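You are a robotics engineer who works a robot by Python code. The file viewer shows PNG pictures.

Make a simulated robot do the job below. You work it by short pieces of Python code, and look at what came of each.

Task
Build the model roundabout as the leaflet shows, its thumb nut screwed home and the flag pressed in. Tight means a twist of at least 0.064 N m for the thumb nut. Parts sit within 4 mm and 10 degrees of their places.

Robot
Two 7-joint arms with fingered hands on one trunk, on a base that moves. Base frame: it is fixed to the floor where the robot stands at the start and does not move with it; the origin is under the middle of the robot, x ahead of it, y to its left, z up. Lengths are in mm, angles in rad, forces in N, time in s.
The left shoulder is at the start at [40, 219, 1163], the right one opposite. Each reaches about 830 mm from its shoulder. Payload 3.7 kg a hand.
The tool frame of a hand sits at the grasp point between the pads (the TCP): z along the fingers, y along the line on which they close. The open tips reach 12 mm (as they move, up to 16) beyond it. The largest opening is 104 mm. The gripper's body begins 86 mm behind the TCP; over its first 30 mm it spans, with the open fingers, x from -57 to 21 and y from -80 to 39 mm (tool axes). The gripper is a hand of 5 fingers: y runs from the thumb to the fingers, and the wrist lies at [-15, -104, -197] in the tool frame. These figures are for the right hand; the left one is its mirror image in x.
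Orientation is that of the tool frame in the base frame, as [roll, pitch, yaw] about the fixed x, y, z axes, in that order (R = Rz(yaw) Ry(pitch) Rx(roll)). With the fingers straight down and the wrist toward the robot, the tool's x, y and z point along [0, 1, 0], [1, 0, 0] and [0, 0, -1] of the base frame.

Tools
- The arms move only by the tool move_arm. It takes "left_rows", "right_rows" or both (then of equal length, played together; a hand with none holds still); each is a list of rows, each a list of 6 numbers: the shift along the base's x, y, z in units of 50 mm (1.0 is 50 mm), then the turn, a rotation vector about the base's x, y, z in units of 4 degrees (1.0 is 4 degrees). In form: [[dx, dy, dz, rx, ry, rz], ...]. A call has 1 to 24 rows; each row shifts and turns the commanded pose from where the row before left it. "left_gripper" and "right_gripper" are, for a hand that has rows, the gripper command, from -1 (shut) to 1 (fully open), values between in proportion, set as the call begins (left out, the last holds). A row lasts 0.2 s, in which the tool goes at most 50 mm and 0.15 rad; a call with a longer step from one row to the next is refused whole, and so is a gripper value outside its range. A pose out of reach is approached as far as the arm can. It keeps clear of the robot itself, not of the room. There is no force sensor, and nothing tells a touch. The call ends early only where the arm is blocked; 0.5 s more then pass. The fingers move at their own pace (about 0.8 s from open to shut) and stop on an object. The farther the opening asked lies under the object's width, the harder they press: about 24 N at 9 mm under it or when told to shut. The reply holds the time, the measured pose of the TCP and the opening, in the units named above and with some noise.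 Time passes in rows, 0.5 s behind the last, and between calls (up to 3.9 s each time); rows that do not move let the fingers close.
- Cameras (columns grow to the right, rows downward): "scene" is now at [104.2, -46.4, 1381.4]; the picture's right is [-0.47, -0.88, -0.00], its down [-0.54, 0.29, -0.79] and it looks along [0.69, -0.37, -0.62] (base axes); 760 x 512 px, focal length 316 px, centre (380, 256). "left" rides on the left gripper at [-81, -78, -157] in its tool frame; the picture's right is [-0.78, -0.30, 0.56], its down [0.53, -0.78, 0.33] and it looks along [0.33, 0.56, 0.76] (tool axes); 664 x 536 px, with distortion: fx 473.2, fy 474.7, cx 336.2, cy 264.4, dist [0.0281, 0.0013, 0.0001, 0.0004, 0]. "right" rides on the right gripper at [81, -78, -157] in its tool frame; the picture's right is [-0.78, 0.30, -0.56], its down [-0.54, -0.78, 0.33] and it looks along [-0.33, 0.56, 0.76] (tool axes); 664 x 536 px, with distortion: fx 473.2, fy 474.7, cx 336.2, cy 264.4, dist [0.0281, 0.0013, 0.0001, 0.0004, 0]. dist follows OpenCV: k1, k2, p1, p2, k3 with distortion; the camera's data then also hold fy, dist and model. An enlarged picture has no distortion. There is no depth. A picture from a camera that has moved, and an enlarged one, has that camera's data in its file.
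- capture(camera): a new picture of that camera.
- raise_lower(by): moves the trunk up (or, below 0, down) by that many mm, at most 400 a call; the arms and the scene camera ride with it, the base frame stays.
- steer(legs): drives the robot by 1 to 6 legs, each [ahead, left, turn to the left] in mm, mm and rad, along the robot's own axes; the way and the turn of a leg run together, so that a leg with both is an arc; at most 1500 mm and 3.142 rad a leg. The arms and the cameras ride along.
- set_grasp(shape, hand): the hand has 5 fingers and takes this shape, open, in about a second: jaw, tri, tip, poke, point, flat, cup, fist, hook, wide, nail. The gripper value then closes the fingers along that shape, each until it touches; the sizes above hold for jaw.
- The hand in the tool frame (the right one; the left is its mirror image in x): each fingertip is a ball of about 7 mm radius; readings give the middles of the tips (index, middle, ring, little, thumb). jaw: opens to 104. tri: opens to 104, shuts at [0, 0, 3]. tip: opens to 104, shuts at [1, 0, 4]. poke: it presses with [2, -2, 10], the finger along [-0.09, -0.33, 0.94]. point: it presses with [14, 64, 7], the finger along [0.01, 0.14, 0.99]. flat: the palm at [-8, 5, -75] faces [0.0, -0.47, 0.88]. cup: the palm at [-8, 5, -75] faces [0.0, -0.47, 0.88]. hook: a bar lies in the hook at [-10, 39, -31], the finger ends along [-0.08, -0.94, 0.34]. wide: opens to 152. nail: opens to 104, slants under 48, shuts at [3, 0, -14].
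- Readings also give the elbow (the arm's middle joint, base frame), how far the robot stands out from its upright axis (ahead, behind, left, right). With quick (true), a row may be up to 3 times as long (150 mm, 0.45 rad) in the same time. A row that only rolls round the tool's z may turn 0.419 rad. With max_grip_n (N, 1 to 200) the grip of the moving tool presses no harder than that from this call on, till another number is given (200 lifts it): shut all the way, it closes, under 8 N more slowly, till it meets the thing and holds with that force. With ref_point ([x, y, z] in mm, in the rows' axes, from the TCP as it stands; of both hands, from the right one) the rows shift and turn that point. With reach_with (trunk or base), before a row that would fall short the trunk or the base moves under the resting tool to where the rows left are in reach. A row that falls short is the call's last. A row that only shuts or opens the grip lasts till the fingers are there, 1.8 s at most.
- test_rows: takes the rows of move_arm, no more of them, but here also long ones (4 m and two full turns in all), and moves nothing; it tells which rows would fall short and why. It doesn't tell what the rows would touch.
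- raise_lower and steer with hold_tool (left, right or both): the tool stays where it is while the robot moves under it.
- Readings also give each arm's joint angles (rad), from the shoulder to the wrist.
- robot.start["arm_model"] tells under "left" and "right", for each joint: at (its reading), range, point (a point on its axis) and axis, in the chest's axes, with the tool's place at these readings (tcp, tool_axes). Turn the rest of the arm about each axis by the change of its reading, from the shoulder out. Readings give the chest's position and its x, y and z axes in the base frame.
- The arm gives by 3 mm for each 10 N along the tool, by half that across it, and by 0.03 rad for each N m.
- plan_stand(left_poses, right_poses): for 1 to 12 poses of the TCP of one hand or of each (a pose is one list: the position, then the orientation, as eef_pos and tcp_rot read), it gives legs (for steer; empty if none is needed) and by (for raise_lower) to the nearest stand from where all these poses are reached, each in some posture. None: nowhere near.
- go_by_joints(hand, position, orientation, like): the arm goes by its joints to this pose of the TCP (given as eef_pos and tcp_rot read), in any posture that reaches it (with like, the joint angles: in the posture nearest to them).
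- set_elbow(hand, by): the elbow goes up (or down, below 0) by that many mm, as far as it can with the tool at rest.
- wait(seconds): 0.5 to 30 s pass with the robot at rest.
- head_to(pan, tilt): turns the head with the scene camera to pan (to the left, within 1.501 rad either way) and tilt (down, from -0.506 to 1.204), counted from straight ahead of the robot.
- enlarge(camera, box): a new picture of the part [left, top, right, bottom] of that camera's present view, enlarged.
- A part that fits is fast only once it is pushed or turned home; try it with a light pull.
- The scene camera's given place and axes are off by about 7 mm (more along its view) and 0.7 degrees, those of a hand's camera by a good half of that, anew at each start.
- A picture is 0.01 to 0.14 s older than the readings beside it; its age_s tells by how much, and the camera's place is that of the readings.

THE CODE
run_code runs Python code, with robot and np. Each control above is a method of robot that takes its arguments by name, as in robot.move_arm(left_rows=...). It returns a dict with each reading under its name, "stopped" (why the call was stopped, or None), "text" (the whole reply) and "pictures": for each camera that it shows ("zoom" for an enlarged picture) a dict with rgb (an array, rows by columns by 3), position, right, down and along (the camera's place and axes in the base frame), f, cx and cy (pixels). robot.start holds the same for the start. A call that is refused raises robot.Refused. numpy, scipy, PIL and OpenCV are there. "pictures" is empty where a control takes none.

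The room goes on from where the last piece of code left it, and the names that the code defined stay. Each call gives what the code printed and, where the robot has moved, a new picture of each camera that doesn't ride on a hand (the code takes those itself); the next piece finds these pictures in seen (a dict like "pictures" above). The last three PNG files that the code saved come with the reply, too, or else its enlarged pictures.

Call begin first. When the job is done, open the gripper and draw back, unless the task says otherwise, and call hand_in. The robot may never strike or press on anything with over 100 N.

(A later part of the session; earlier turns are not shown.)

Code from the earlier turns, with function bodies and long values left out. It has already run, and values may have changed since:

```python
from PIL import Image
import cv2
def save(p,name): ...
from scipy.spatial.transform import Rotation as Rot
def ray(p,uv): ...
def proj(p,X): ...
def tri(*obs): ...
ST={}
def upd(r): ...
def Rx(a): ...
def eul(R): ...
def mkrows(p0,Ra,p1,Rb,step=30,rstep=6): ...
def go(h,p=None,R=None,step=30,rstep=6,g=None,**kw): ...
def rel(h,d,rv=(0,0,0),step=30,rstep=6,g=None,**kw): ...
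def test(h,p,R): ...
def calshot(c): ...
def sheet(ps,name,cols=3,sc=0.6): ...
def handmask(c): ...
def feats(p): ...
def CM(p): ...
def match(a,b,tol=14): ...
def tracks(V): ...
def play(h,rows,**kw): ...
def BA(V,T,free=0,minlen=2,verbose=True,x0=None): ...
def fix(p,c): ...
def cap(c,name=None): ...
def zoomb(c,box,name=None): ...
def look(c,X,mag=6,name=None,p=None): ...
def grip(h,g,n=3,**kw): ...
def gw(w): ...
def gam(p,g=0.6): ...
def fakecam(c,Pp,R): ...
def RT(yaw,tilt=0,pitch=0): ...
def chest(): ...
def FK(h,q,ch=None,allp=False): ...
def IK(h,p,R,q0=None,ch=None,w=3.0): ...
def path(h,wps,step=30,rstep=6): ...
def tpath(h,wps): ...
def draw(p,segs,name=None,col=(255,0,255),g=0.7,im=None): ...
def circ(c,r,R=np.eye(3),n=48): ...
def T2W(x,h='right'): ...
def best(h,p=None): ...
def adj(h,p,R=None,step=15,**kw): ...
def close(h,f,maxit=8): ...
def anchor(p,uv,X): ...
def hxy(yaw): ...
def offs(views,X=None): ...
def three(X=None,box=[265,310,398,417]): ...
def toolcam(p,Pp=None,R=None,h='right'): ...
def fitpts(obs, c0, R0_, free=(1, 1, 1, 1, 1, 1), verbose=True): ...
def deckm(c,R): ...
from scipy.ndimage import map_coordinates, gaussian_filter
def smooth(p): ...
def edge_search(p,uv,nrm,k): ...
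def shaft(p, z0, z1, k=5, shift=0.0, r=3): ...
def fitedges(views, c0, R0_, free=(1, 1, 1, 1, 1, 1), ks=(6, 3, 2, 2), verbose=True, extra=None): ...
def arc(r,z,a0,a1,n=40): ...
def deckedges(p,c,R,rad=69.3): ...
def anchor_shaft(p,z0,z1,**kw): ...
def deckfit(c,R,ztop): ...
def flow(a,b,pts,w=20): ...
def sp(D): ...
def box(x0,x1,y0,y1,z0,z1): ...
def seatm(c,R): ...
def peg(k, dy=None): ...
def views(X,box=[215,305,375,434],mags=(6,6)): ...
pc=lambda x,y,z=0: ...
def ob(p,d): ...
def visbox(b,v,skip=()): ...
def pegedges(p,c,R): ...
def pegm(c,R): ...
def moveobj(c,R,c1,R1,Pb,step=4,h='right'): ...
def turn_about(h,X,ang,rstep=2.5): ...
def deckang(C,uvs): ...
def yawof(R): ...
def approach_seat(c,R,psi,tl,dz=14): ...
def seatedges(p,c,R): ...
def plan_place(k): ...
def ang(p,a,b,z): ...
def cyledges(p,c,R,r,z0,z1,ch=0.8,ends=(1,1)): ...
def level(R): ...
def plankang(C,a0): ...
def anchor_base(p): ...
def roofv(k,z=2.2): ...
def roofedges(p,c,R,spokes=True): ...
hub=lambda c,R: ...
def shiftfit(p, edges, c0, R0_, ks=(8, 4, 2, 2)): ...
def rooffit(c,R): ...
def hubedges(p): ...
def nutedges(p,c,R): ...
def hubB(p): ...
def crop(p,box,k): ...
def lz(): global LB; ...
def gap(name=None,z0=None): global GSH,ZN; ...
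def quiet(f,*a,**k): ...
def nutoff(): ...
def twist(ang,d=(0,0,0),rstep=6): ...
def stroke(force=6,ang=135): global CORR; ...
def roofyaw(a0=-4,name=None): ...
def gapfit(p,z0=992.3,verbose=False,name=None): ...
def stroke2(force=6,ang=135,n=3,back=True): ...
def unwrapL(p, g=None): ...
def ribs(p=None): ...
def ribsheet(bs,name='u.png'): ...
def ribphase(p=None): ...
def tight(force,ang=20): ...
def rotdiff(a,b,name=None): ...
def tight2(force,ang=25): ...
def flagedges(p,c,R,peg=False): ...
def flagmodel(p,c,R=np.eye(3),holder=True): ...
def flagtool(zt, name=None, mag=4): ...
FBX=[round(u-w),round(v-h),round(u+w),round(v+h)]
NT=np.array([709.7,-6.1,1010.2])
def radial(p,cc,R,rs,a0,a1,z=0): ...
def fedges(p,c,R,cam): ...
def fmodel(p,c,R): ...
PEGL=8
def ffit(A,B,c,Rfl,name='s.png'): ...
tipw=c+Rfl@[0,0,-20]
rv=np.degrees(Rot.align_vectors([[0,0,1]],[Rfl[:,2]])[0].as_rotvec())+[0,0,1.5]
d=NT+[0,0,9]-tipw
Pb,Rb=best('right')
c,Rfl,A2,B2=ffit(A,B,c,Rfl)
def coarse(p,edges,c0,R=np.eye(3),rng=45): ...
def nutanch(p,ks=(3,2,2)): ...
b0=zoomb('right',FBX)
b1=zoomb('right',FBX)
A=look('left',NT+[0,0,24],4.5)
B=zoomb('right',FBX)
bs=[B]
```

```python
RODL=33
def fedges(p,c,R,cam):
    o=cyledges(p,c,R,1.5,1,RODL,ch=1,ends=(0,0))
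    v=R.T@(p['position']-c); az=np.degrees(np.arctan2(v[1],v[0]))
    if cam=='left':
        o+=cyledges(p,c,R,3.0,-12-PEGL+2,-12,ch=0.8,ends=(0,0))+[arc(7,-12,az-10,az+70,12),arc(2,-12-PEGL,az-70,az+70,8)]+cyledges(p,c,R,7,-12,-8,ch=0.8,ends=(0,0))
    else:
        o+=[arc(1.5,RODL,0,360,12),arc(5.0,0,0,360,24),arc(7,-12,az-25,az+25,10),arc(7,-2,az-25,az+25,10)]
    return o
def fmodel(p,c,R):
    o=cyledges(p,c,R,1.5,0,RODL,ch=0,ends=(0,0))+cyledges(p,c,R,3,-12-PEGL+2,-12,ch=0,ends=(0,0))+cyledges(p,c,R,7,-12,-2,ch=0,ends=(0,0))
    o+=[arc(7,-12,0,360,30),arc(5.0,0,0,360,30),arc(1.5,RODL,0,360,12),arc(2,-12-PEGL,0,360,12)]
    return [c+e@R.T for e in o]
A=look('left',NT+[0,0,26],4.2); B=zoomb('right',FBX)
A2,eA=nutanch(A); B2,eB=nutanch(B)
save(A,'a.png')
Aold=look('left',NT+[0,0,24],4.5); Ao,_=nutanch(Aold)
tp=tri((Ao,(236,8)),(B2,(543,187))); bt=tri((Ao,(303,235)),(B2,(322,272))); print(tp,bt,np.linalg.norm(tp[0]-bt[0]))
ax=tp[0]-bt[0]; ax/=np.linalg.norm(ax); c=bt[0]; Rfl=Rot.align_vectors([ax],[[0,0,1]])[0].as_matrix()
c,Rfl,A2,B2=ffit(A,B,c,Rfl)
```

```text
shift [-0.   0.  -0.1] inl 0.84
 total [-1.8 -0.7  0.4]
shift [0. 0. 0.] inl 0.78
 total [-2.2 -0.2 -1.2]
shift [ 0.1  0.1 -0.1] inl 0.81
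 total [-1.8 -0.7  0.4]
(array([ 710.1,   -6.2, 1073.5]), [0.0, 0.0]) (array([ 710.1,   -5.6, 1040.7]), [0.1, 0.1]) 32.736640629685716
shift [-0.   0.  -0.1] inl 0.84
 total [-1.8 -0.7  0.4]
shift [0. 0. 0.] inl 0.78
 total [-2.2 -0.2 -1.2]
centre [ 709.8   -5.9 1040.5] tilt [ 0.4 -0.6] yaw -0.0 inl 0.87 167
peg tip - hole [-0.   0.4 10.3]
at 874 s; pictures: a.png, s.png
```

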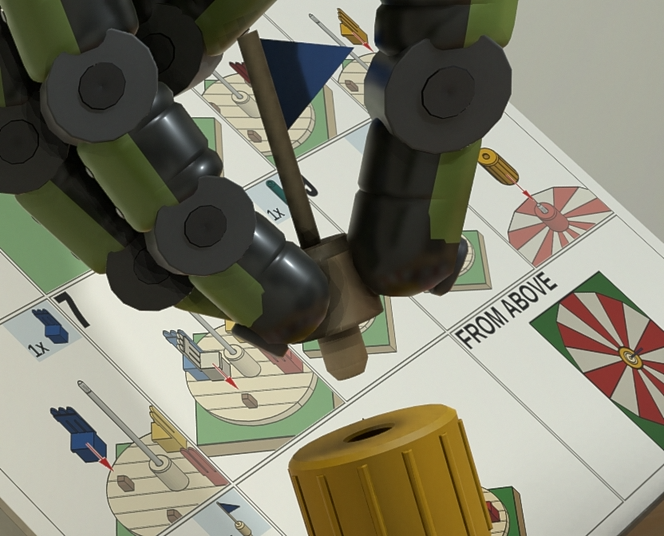

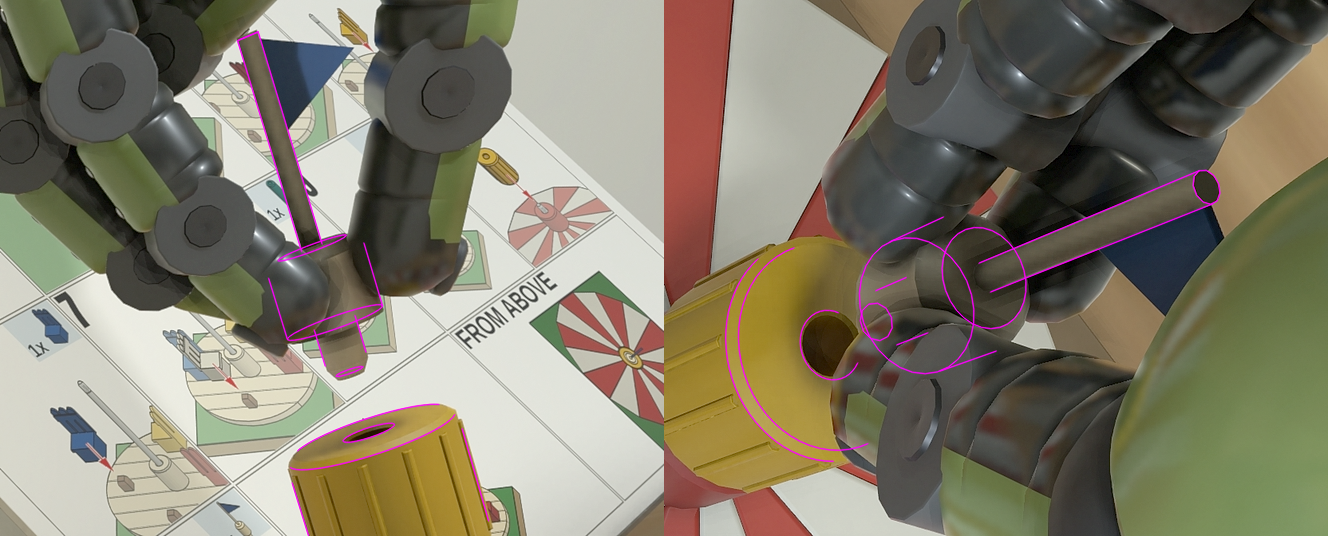

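```python
def pennant(A2,c,Rfl,uv):
    # tip lies 24.7 mm over the knob's top, 26.1 mm out
    angs=np.arange(-130,-70,0.1); X=c+np.c_[26.1*np.cos(np.radians(angs)),26.1*np.sin(np.radians(angs)),24.7+0*angs]@Rfl.T
    e=np.linalg.norm(proj(A2,X)-uv,axis=1); i=e.argmin(); return angs[i],e[i]
print(pennant(A2,c,Rfl,np.array([354,47.5])))
rel('right',[0,-0.3,-8.5],step=2); upd(robot.wait(seconds=0.7))
c=c+[0,-0.3,-8.5]
LA=None
u,v=proj(cap('left'),NT+[0,0,18]); LA=[round(u-72),round(v-58),round(u+72),round(v+58)]
A=zoomb('left',LA); B=zoomb('right',FBX)
c,Rfl,A2,B2=ffit(A,B,c,Rfl)
```

```text
(np.float64(-102.30000000000157), np.float64(1.0506407988362376))
shift [ 0.1  0.  -0.1] inl 0.83
 total [-1.8 -0.7  0.4]
shift [0.1 0.  0. ] inl 0.82
 total [-1.  -0.  -0.6]
centre [ 709.5   -6.3 1032.2] tilt [ 0.3 -0.4] yaw -0.0 inl 0.88 168
peg tip - hole [-0.3 -0.1  2. ]
at 876 s; pictures: scene, s.png
```

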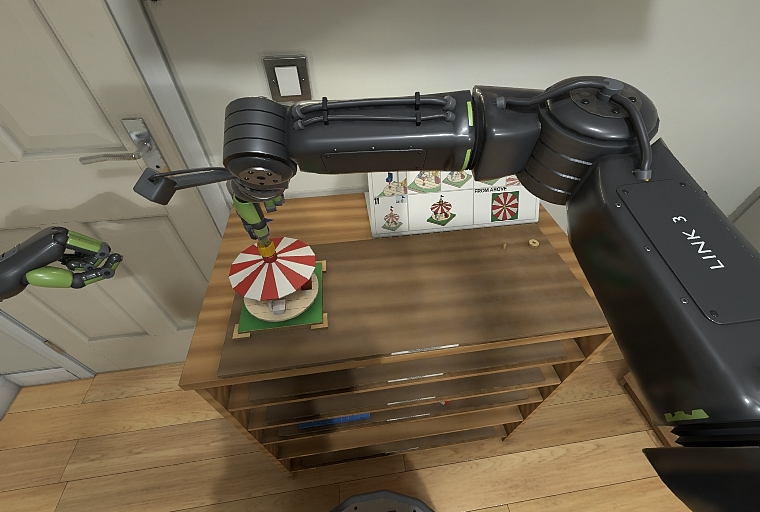

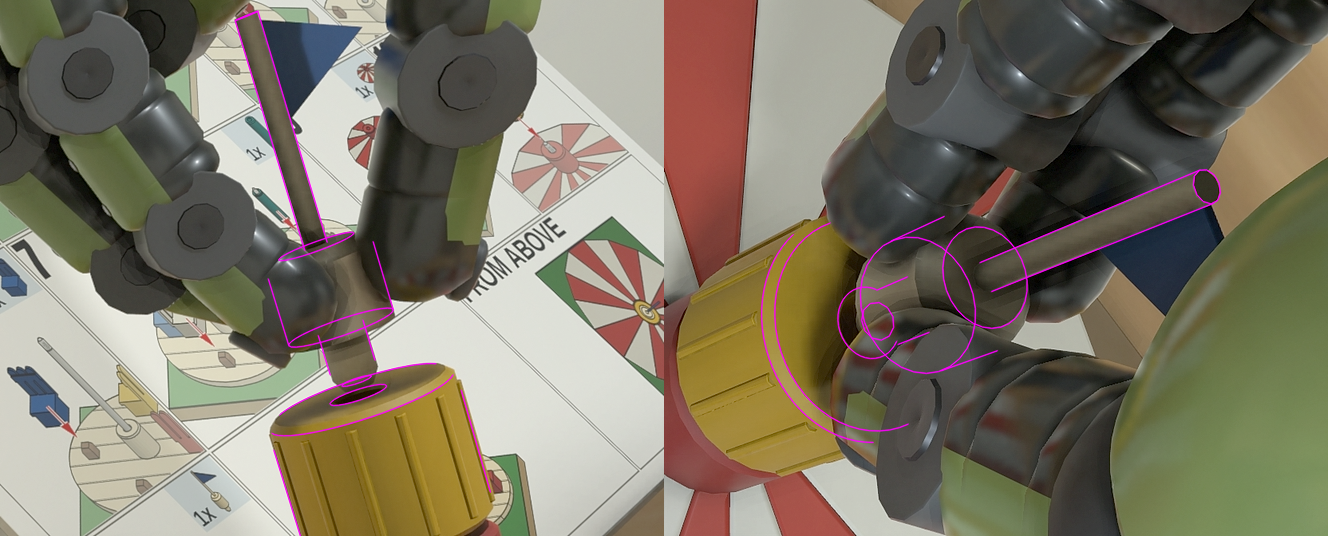

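```python
Pb,Rb=best('right')
rel('right',[0.2,0.1,0],rv=[0,0,3.3],rstep=1.2,ref_point=list(Rb@np.array([-0.8,1.2,20]))); upd(robot.wait(seconds=0.7))
A=zoomb('left',LA); B=zoomb('right',FBX)
c,Rfl,A2,B2=ffit(A,B,c,Rfl,'s0.png')
e=c+Rfl@[0,0,-20]-NT
if np.linalg.norm(e[:2])<1.2:
    rel('right',[-0.7*e[0],-0.7*e[1],-e[2]*0.5],step=1)
    rel('right',[0,0,-e[2]*0.5-3.5],step=1); upd(robot.wait(seconds=0.7))
    c=NT+[0,0,20-3.5]
    A=zoomb('left',LA); B=zoomb('right',FBX)
    c,Rfl,A2,B2=ffit(A,B,c,Rfl); print(best('right')[0])
```

```text
shift [ 0.1  0.  -0.1] inl 0.82
 total [-1.8 -0.7  0.4]
shift [0. 0. 0.] inl 0.79
 total [-1.3  1.  -1. ]
centre [ 710.1   -6.5 1031.8] tilt [ 0.5 -0.7] yaw -0.0 inl 0.92 158
peg tip - hole [ 0.2 -0.1  1.6]
shift [ 0.1  0.1 -0.1] inl 0.79
 total [-1.8 -0.7  0.4]
shift [0.2 0.  0.1] inl 0.76
 total [-1.6 -0.2 -0.9]
centre [ 710.3   -7.5 1027.2] tilt [0.1 0.8] yaw -0.0 inl 0.77 131
peg tip - hole [ 0.6 -1.7 -3. ]
[ 710.2   -4.7 1027.7]
at 880 s; pictures: scene, s0.png, s.png
```

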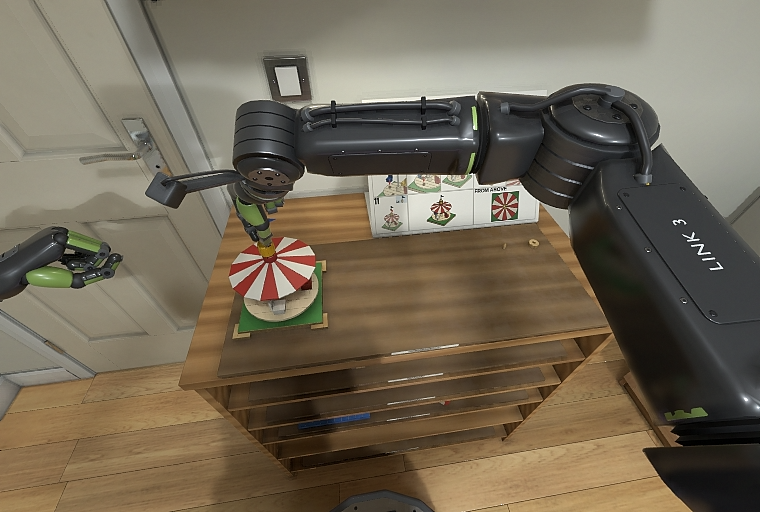

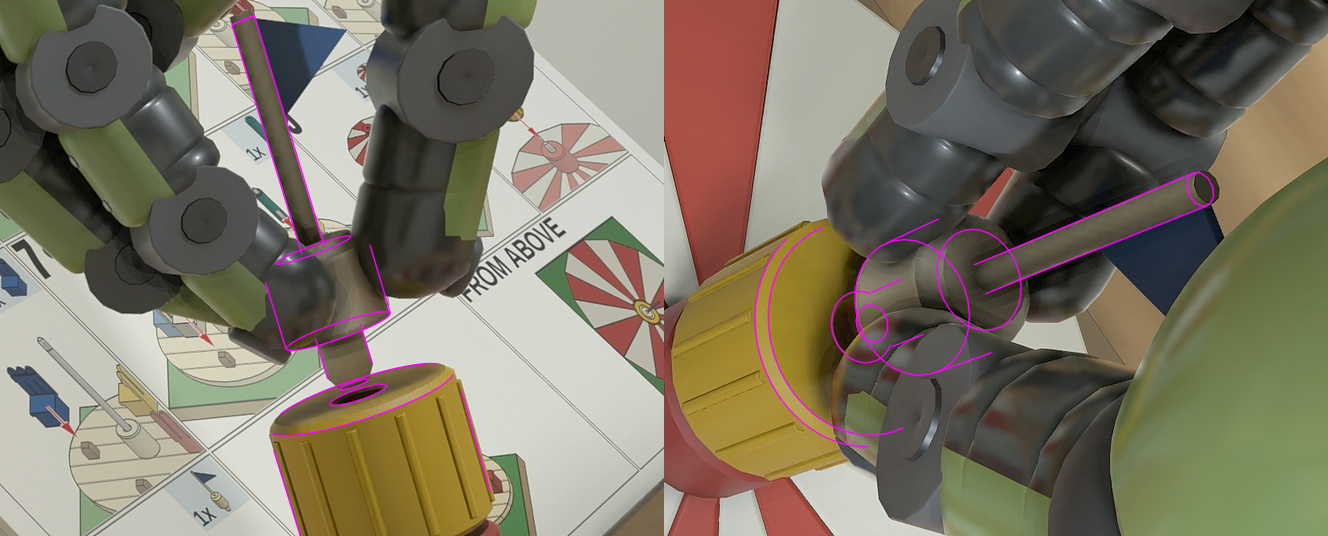

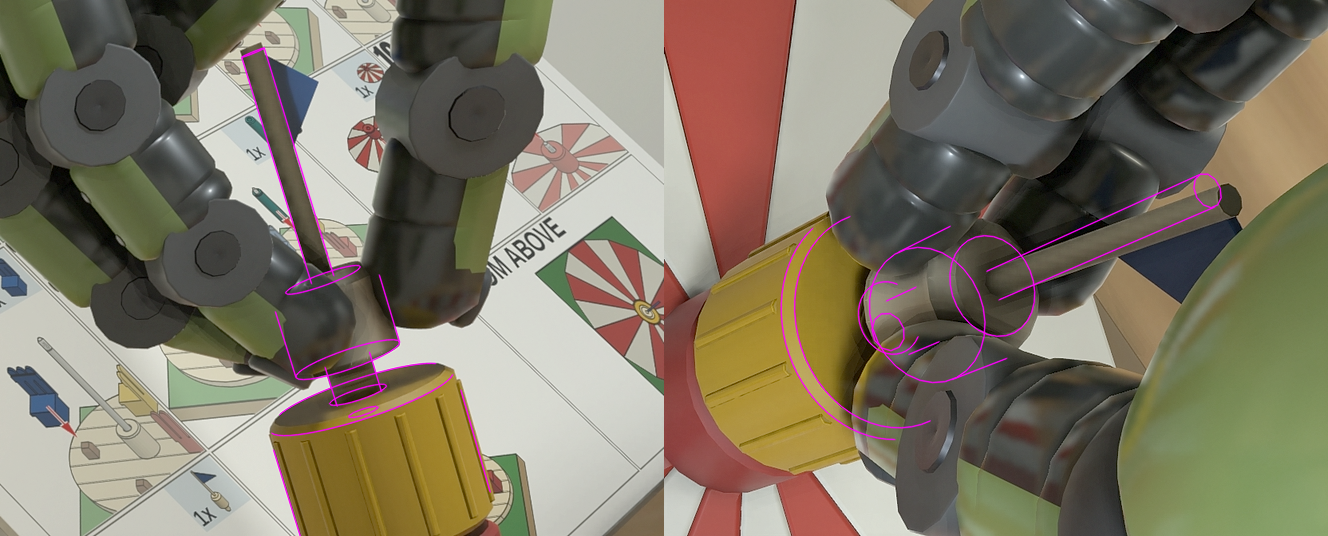

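```python
print([ST['right_fingertips'][i] for i in(0,1,4)],ST['right_grip_width'])
A=zoomb('left',LA,'a.png'); B=zoomb('right',FBX); C=look('scene',NT+[0,0,25],6,'c.png')
A2,_=nutanch(A); B2,_=nutanch(B)
tp=tri((A2,(252,49)),(B2,(565,200))); bt=tri((A2,(322,278)),(B2,(337,282))); print(tp,bt,np.linalg.norm(tp[0]-bt[0]))
ax=tp[0]-bt[0]; ax/=np.linalg.norm(ax); c=bt[0]; Rfl=Rot.align_vectors([ax],[[0,0,1]])[0].as_matrix()
c,Rfl,A2,B2=ffit(A,B,c,Rfl)
print(pennant(A2,c,Rfl,np.array([317,80.])))
```

```text
[[7.5, 5.9, 3.0], [-9.6, 11.7, 3.9], [-2.2, -10.2, 2.4]] 4.7
shift [ 0.1  0.1 -0.1] inl 0.79
 total [-1.7 -0.7  0.4]
shift [0.2 0.  0.1] inl 0.76
 total [-1.6 -0.2 -0.9]
(array([ 711.1,   -9. , 1060.6]), [0.0, 0.0]) (array([ 710.7,   -7.8, 1027.6]), [0.3, 0.3]) 33.07792624377175
shift [ 0.1  0.1 -0.1] inl 0.79
 total [-1.7 -0.7  0.4]
shift [0.2 0.  0.1] inl 0.76
 total [-1.6 -0.2 -0.9]
centre [ 710.4   -7.4 1027.9] tilt [ 1.2 -2.7] yaw 0.0 inl 0.87 170
peg tip - hole [ 0.3 -0.3 -2.3]
(np.float64(-85.80000000000251), np.float64(1.5763665107409912))
at 880 s; pictures: a.png, c.png, s.png
```

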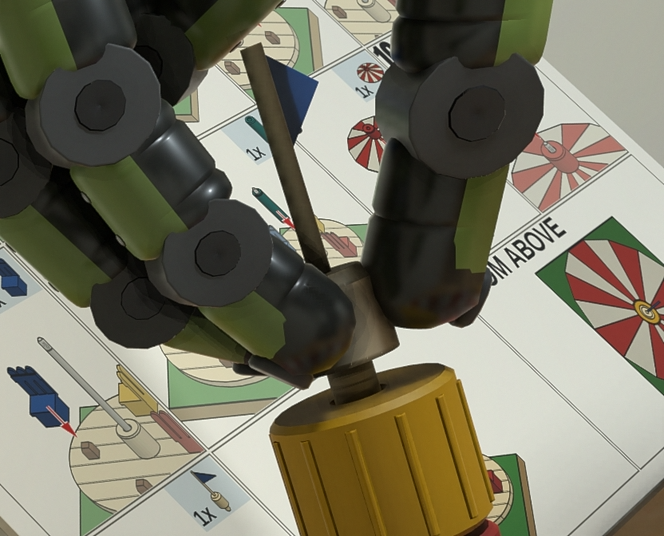

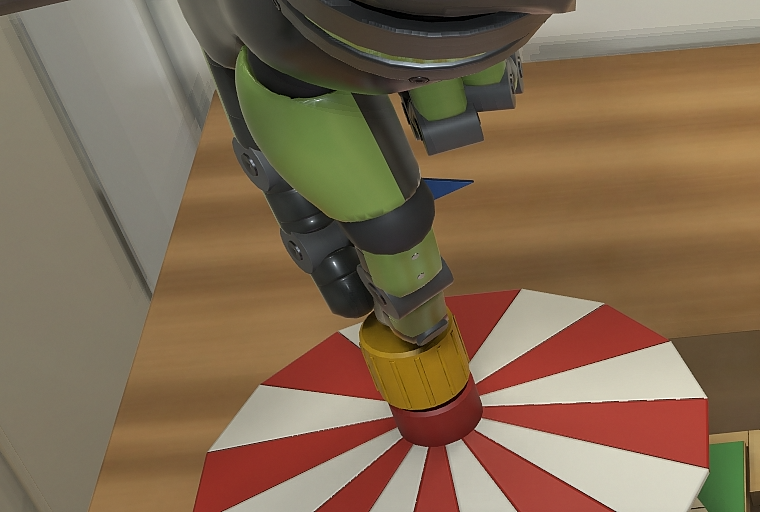

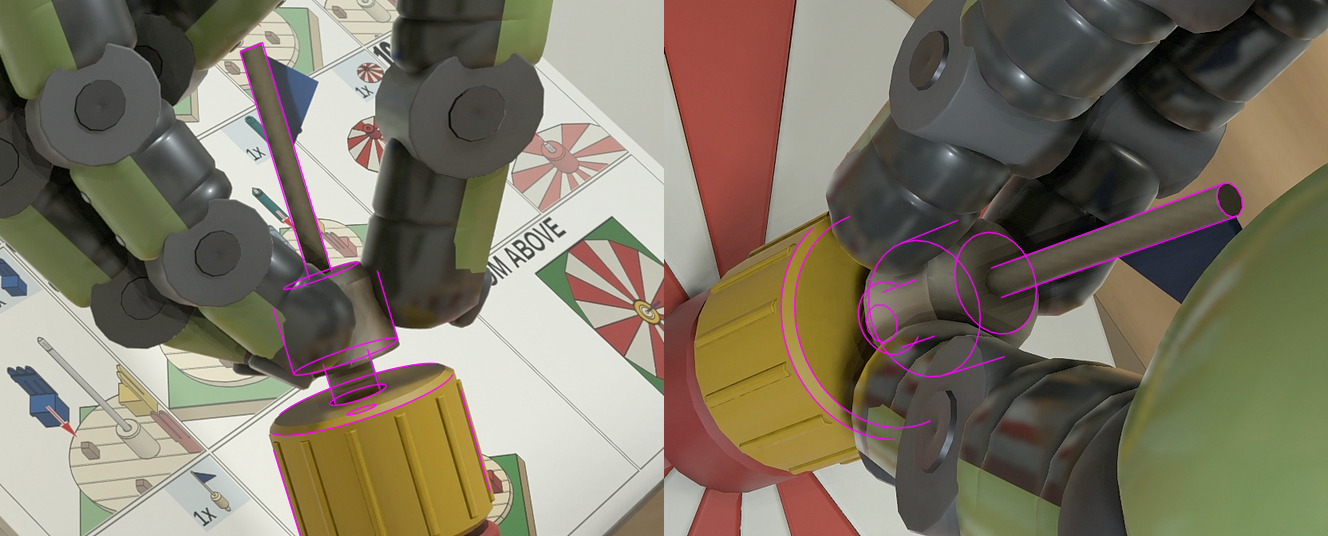

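```python
def pentip(A2,c,Rfl):
    im=A2['rgb'].astype(float); r,g_,b=im[...,0],im[...,1],im[...,2]
    m=((b>1.45*r+3)&(b>1.15*g_)&(r<80)).astype(np.uint8)
    u0=proj(A2,c+Rfl@[0,0,25.]); n,lab,st,cen=cv2.connectedComponentsWithStats(cv2.morphologyEx(m,cv2.MORPH_OPEN,np.ones((2,2),np.uint8)))
    ks=[k for k in range(1,n) if np.linalg.norm(cen[k]-u0)<70]
    k=max(ks,key=lambda k:st[k,4]); ys,xs=np.nonzero(lab==k)
    ax=proj(A2,c+Rfl@[0,0,26.])-u0; ax/=np.linalg.norm(ax); nn=np.array([-ax[1],ax[0]]); 
    d=(np.c_[xs,ys]+.5-u0)@nn; i=d.argmax(); return np.array([xs[i]+.5,ys[i]+.5])+nn*1.0
def flagnow(name='s.png'):
    global c,Rfl,A,B,A2,B2
    A=zoomb('left',LA); B=zoomb('right',FBX)
    A2,eA=quiet(nutanch,A); B2,eB=quiet(nutanch,B)
    # coarse search on the rod in each view, then the joint fit
    obs=[]
    for p in(A2,B2):
        e=cyledges(p,c,Rfl,1.5,1,RODL,ch=1,ends=(0,0))+([arc(1.5,RODL,0,360,12)])
        q=quiet(coarse,p,e,c,Rfl,25); obs.append((p,proj(q,c+Rfl@[0,0,RODL])))
    tp=tri(*obs)[0]; pegtip=c+Rfl@[0,0,-20]; 
    if pegtip[2]<NT[2]-1: pegtip[:2]=NT[:2]
    ax=tp-pegtip; ax/=np.linalg.norm(ax); Rfl=Rot.align_vectors([ax],[[0,0,1]])[0].as_matrix(); c=tp-RODL*ax
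    for it in range(2):
        ea=cyledges(A2,c,Rfl,1.5,1,RODL,ch=1,ends=(0,0))+[arc(1.5,RODL,0,360,12)]
        v=Rfl.T@(A2['position']-c); az=np.degrees(np.arctan2(v[1],v[0])); ea+=[arc(7,-12,az,az+70,12)]
        c,Rfl=fitedges([(A2,ea),(B2,fedges(B2,c,Rfl,'right'))],c,Rfl,free=(1,1,1,1,1,0),ks=(8,4,2,2),verbose=False)
    uv=pentip(A2,c,Rfl); pa=pennant(A2,c,Rfl,uv)
    print('tip-hole',c+Rfl@[0,0,-20]-NT,'tilt',np.degrees(Rfl[:2,2]),'pennant',np.round(pa,1),'knob gap %.1f'%(c[2]-12-NT[2]),'hand z %.1f'%best('right')[0][2],[ST['right_fingertips'][i] for i in(0,1,4)])
    sheet([draw(A2,fmodel(A2,c,Rfl)+[NT+e for e in eA]),draw(B2,fmodel(B2,c,Rfl)+[NT+e for e in eB])],name,cols=2,sc=1)
flagnow('s0.png')
Pb,Rb=best('right')
rv=np.degrees(Rot.align_vectors([[0,0,1]],[Rfl[:,2]])[0].as_rotvec())*0.8+[0,0,-12]
tb=toolcam(B); o,d=ray(tb,proj(B2,c)); ct=o+d*np.linalg.norm(c-B2['position']); print('knob top in tool',ct)
ref=Rb@ct+Rfl@[0,0,-18.5]
rel('right',[0,0,0],rv=rv,rstep=1.5,ref_point=list(ref)); upd(robot.wait(seconds=0.7))
c=NT+[0,0,c[2]-NT[2]]; Rfl=np.eye(3)
flagnow()
```

```text
tip-hole [ 0.3 -0.3 -2.2] tilt [ 1.1 -2.6] pennant [-86.1   3.3] knob gap 5.8 hand z 1027.7 [[7.5, 5.9, 3.0], [-9.6, 11.7, 3.9], [-2.2, -10.2, 2.4]]
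knob top in tool [-2.5  0.9 -1. ]
tip-hole [ 0.2 -0.3 -3.7] tilt [-0.8  1.6] pennant [-112.6    6.6] knob gap 4.3 hand z 1026.4 [[9.4, 7.1, 3.8], [-9.9, 9.3, 2.5], [0.7, -10.9, 3.5]]
at 883 s; pictures: scene, s0.png, s.png
```

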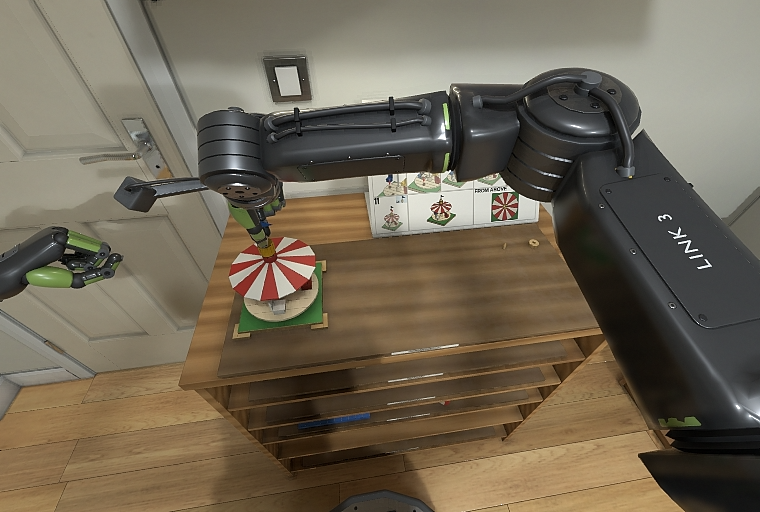

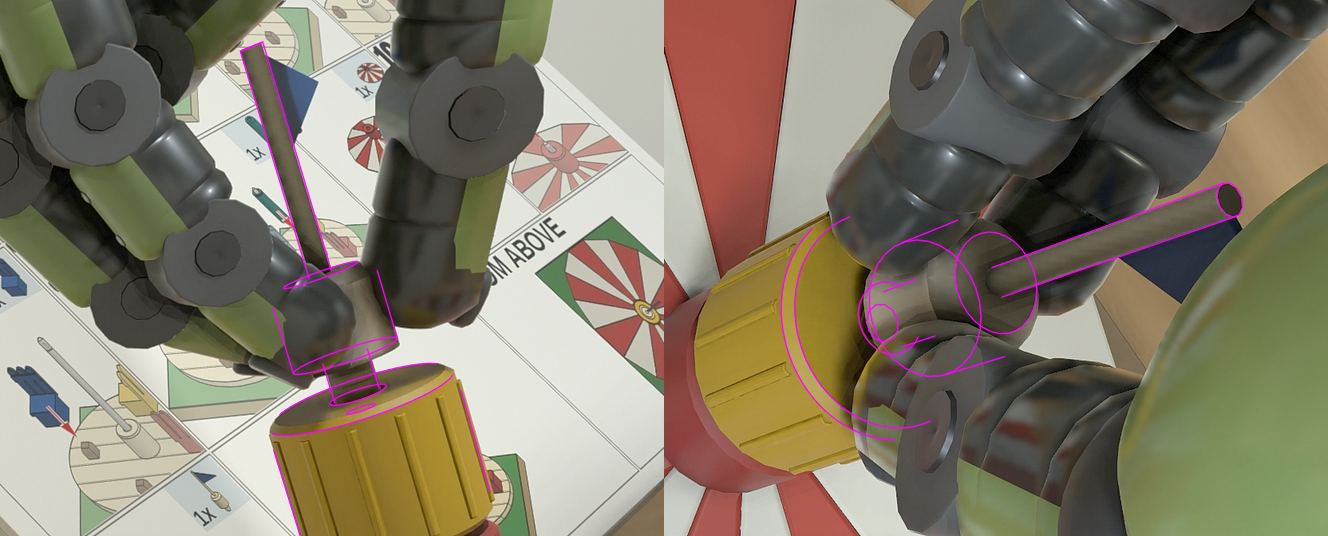

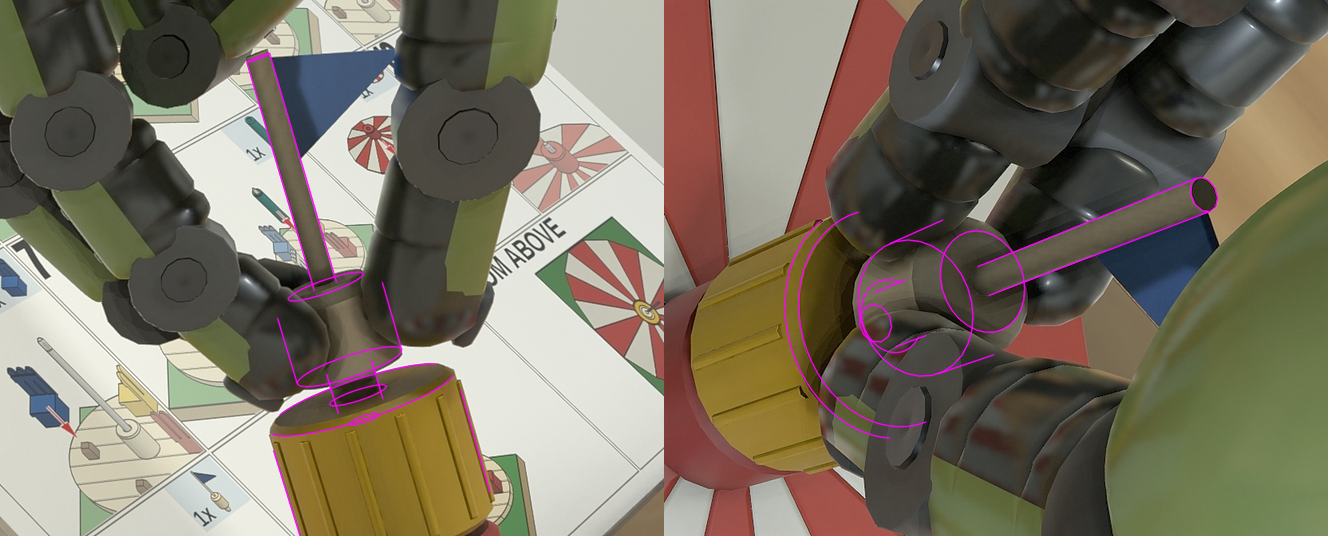

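```python
def knobref():
    Pb,Rb=best('right'); tb=toolcam(B); o,d=ray(tb,proj(B2,c)); ct=o+d*np.linalg.norm(c-B2['position']); return Rb@ct,ct
for k in range(4):
    pa=pennant(A2,c,Rfl,pentip(A2,c,Rfl))[0]; need=-98.8-pa
    if abs(need)<2: break
    r_,ct=knobref()
    rel('right',[0,0,0],rv=[0,0,np.clip(need*0.7,-5,5)],rstep=1.3,ref_point=list(r_)); upd(robot.wait(seconds=0.5))
    print(ct); flagnow()
```

```text
[-1.4  0.6 -0.4]
tip-hole [-0.2  0.1 -3.5] tilt [-0.4  1. ] pennant [-104.1    3.3] knob gap 4.5 hand z 1026.4 [[9.4, 7.1, 3.8], [-9.0, 10.8, 4.0], [0.2, -10.7, 3.0]]
[-1.6  0.7 -0.1]
tip-hole [ 0.4 -0.2 -3.3] tilt [-0.1  1.6] pennant [-101.6    3.3] knob gap 4.7 hand z 1026.9 [[10.0, 6.2, 2.6], [-9.0, 10.1, 2.8], [0.5, -9.8, 2.2]]
[-1.3  0.9 -0.9]
tip-hole [ 0.3 -0.5 -3.9] tilt [-0.3  1.5] pennant [-100.1    0.2] knob gap 4.0 hand z 1025.9 [[10.0, 6.2, 2.6], [-9.0, 10.1, 2.8], [0.5, -9.8, 2.2]]
at 887 s; pictures: scene, s.png
```

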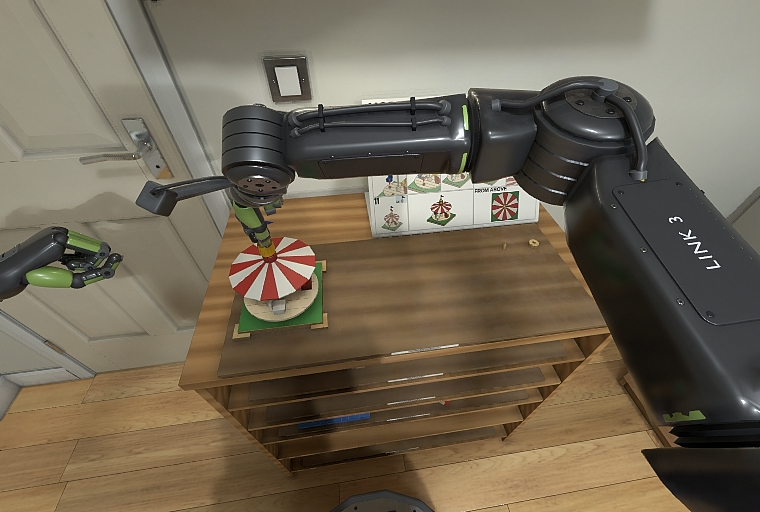

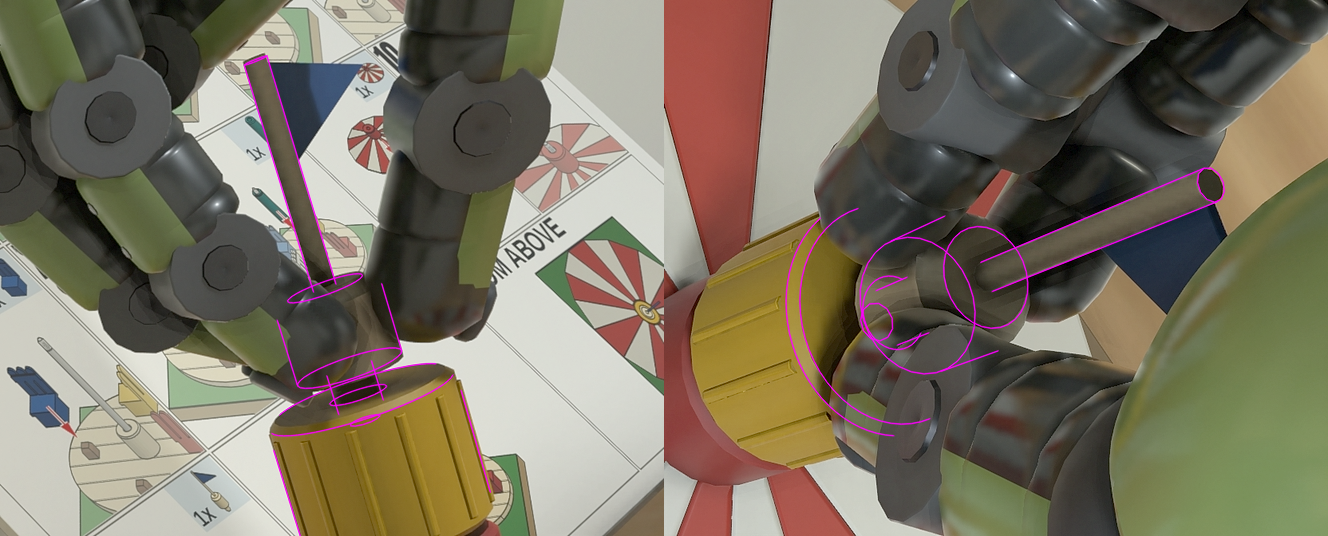

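```python
pics=[]
for k in range(3):
    g0=c[2]; rel('right',[0,0,-1.0],step=0.5); upd(robot.wait(seconds=0.5)); c=c-[0,0,0.7]
    flagnow(); pics.append(A['rgb'][220:480,180:520])
    pa=pennant(A2,c,Rfl,pentip(A2,c,Rfl))[0]
    if abs(pa+98.8)>6: break
sheet([cv2.resize(p,None,fx=1.5,fy=1.5,interpolation=cv2.INTER_CUBIC) for p in pics],'u.png',cols=3,sc=1)
```

```text
tip-hole [ 0.4 -0.2 -4.2] tilt [-0.3  1.5] pennant [-100.    1.] knob gap 3.8 hand z 1025.4 [[10.0, 6.2, 2.6], [-9.0, 10.1, 2.8], [0.5, -9.8, 2.2]]
tip-hole [ 0.2 -0.1 -5.1] tilt [0.  1.6] pennant [-99.9   2.1] knob gap 2.9 hand z 1025.3 [[10.0, 6.2, 2.6], [-9.0, 10.1, 2.8], [0.5, -9.8, 2.2]]
tip-hole [ 0.6 -0.9 -7.9] tilt [0.2 1.3] pennant [-100.3    8.8] knob gap 0.1 hand z 1023.1 [[10.0, 6.2, 2.6], [-9.0, 10.1, 2.8], [0.5, -9.8, 2.2]]
at 890 s; pictures: scene, s.png, u.png
```

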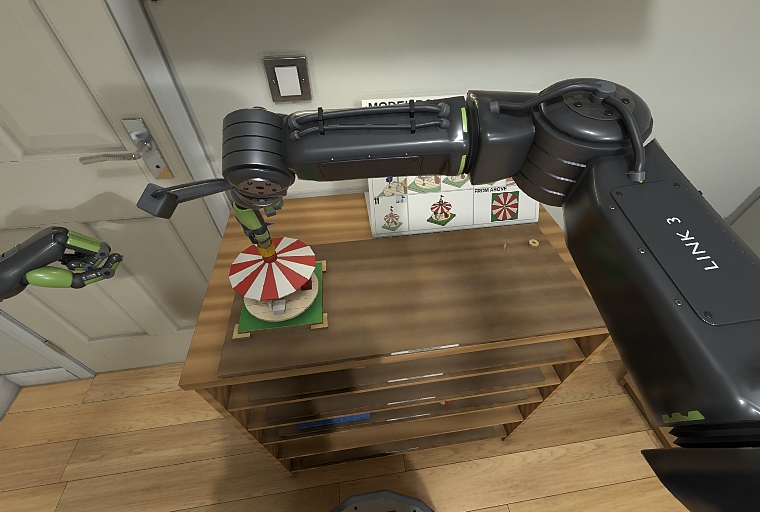

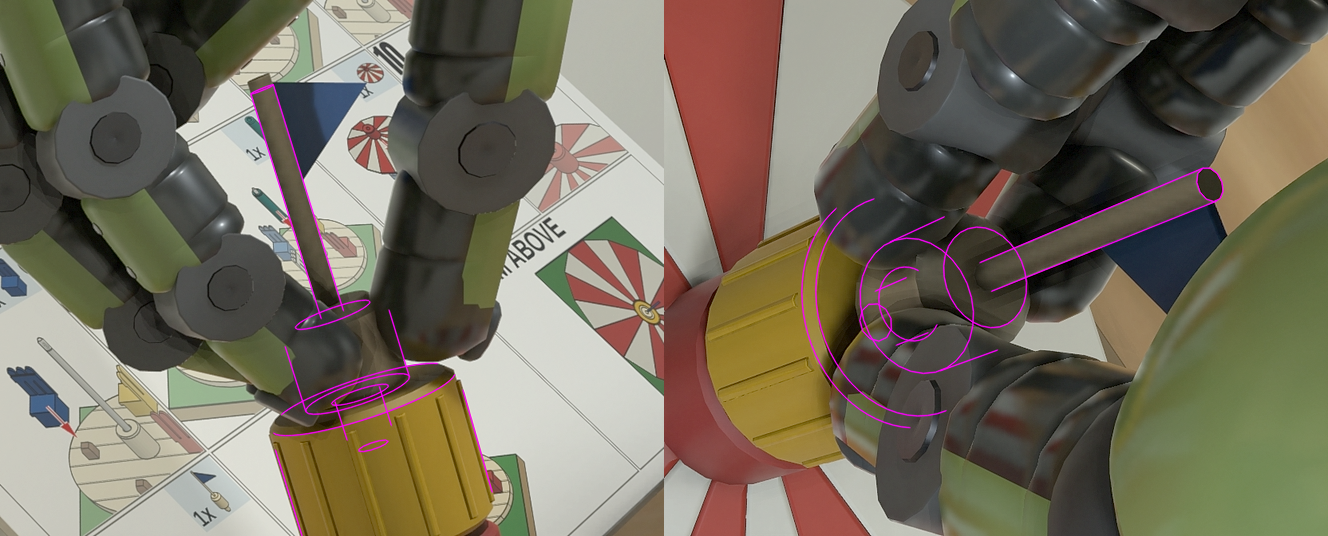

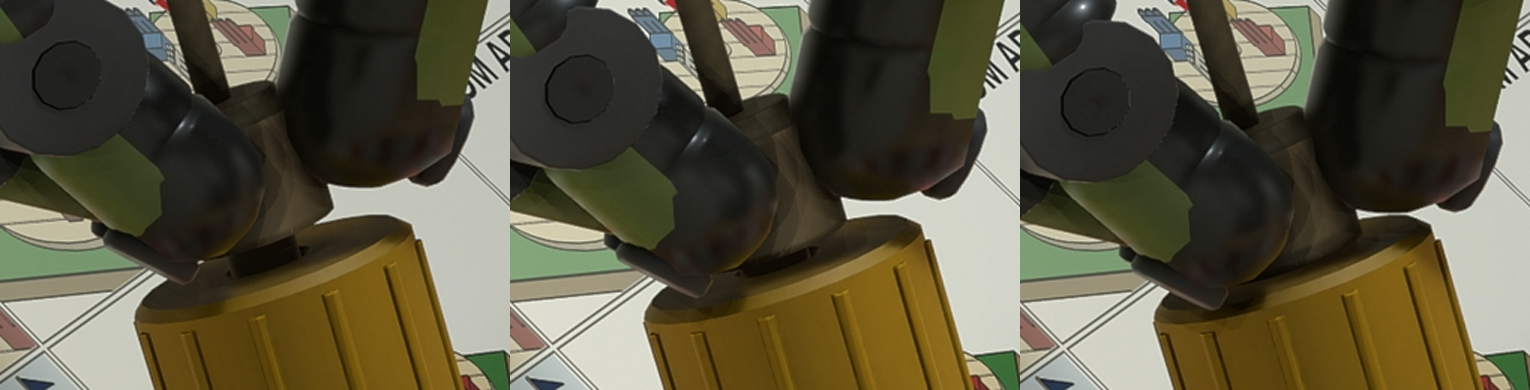

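```python
def rodtop(A):
    # height of the pennant's upper corner at the rod, from the blue mask
    A2,_=quiet(nutanch,A); im=A['rgb'].astype(float); r,g_,b=im[...,0],im[...,1],im[...,2]
    m=((b>1.45*r+3)&(b>1.15*g_)&(r<80)).astype(np.uint8); m=cv2.morphologyEx(m,cv2.MORPH_OPEN,np.ones((3,3),np.uint8))
    u0=proj(A2,NT+[0,0,39.]); n,lab,st,cen=cv2.connectedComponentsWithStats(m)
    k=max([k for k in range(1,n) if np.linalg.norm(cen[k]-u0)<80],key=lambda k:st[k,4])
    return cen[k]-proj(A2,NT),st[k,4]
def tm(a,b,uv,h=30):
    x,y=uv; T=cv2.cvtColor(a['rgb'],cv2.COLOR_RGB2GRAY)[y-h:y+h,x-h:x+h]; G=cv2.cvtColor(b['rgb'],cv2.COLOR_RGB2GRAY)
    x0,y0=max(x-h-40,0),max(y-h-70,0); R=cv2.matchTemplate(G[y0:y+h+70,x0:x+h+40],T,cv2.TM_CCOEFF_NORMED); j,i=np.unravel_index(R.argmax(),R.shape)
    return np.array([i+x0-(x-h),j+y0-(y-h)]),round(float(R.max()),2)
A0=zoomb('left',LA); r0=rodtop(A0); print(r0)
pics=[A0['rgb'][220:480,180:520]]
def st_(tag=''):
    A=zoomb('left',LA); r=rodtop(A); t=tm(A0,A,(490,152),45)
    print(tag,'flag px',r[0]-r0[0],r[1],'thumb px',t,'hand z %.1f'%best('right')[0][2],[ST['right_fingertips'][i] for i in(0,1,4)]); pics.append(A['rgb'][220:480,180:520]); return A
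for k in range(3):
    rel('right',[0,0,-1.0],step=0.5); upd(robot.wait(seconds=0.5)); A=st_(k)
sheet([cv2.resize(p,None,fx=1.5,fy=1.5,interpolation=cv2.INTER_CUBIC) for p in pics],'u.png',cols=2,sc=1); save(A,'a.png')
```

```text
(array([ -45.1, -282.1]), np.int32(4098))
0 flag px [6.2 4.5] 4168 thumb px (array([3, 5]), 0.98) hand z 1022.6 [[7.5, 7.4, 4.3], [-8.3, 10.2, 3.1], [-0.3, -10.3, 3.0]]
1 flag px [6.2 3.3] 4172 thumb px (array([2, 5]), 0.98) hand z 1022.6 [[8.5, 6.6, 3.7], [-8.8, 9.5, 3.1], [-0.3, -10.3, 3.0]]
2 flag px [7.7 2.7] 4075 thumb px (array([4, 6]), 0.98) hand z 1022.2 [[8.5, 6.6, 3.7], [-9.8, 10.0, 3.0], [0.4, -10.0, 2.8]]
at 894 s; pictures: scene, u.png, a.png
```

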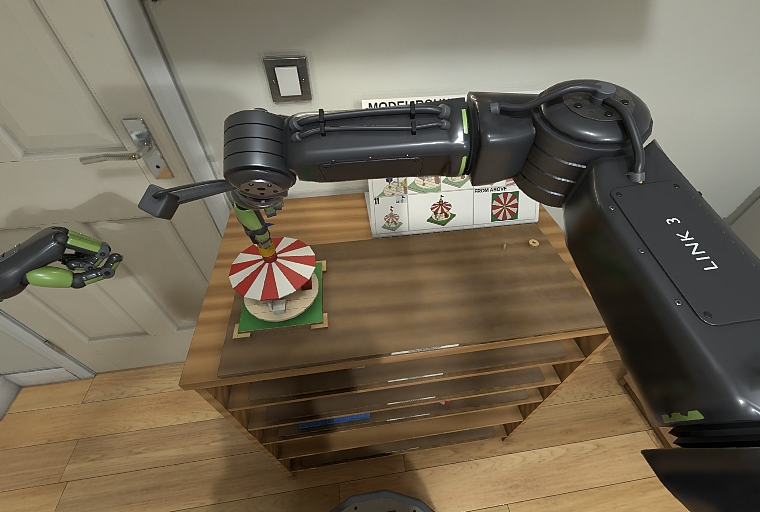

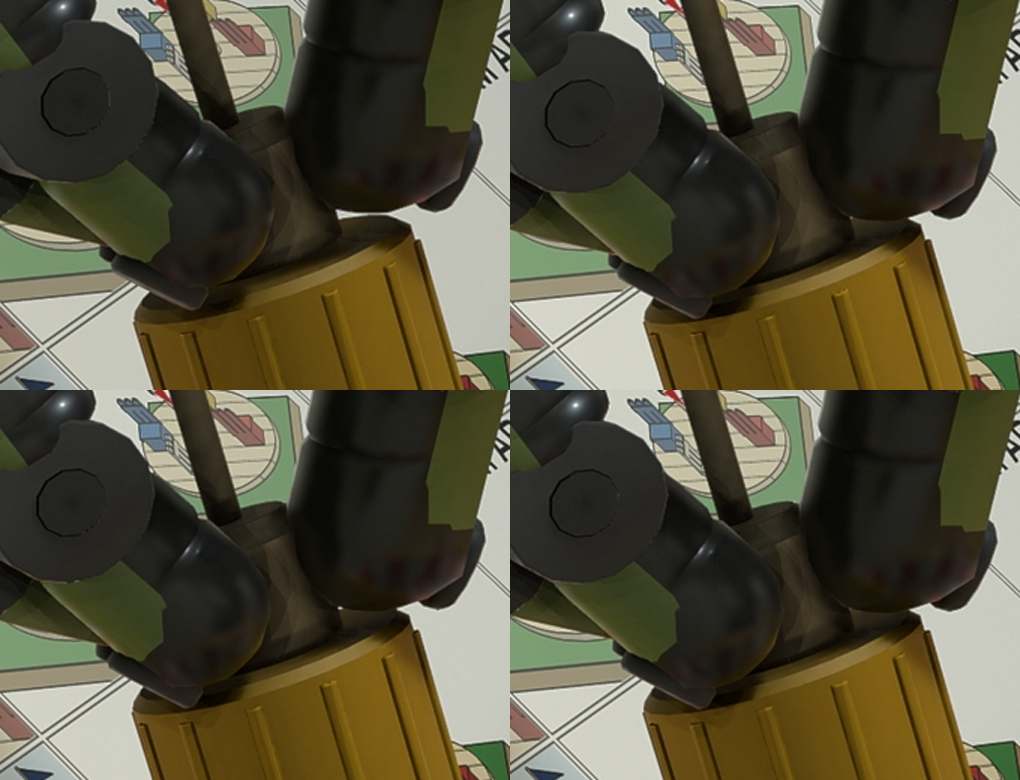

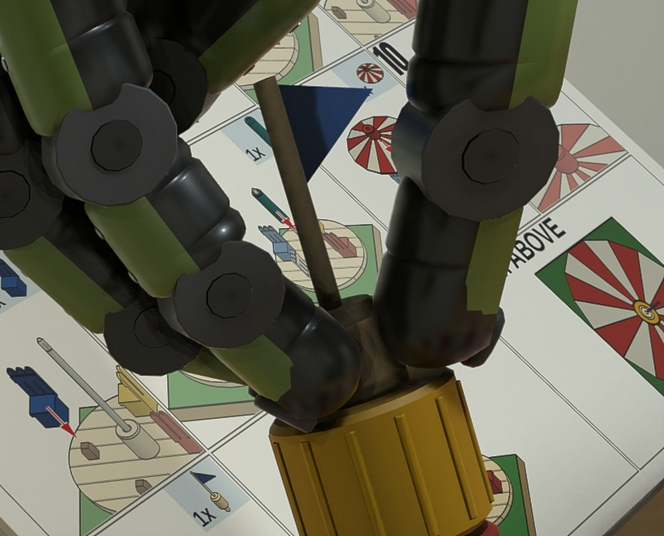

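```python
rel('right',[0,0,2.0],step=1); upd(robot.wait(seconds=0.5)); st_('eased')
grip('right',gw(30),max_grip_n=200); upd(robot.wait(seconds=0.5)); st_('open')
rel('right',[0,0,8],step=3); upd(robot.wait(seconds=0.5))
A=zoomb('left',LA); r=rodtop(A); print(r[0]-r0[0])
Z=look('left',NT+[0,0,6],6); Image.fromarray(cv2.resize(gam(Z,0.6)[110:430,140:540],None,fx=2.2,fy=2.2,interpolation=cv2.INTER_CUBIC)).save('z.png')
save(A,'a.png'); B=zoomb('right',FBX,'b.png')
```

```text
eased flag px [8.5 2.1] 4046 thumb px (array([6, 4]), 0.99) hand z 1022.3 [[8.5, 6.6, 3.7], [-9.8, 10.0, 3.0], [0.4, -10.0, 2.8]]
open flag px [6.7 4.4] 4268 thumb px (array([40, 70]), 0.07) hand z 1022.5 [[8.8, 21.8, 4.1], [-9.6, 22.1, 2.9], [-0.2, -23.6, 2.9]]
[6.6 4.5]
at 899 s; pictures: scene, z.png, a.png, b.png
```

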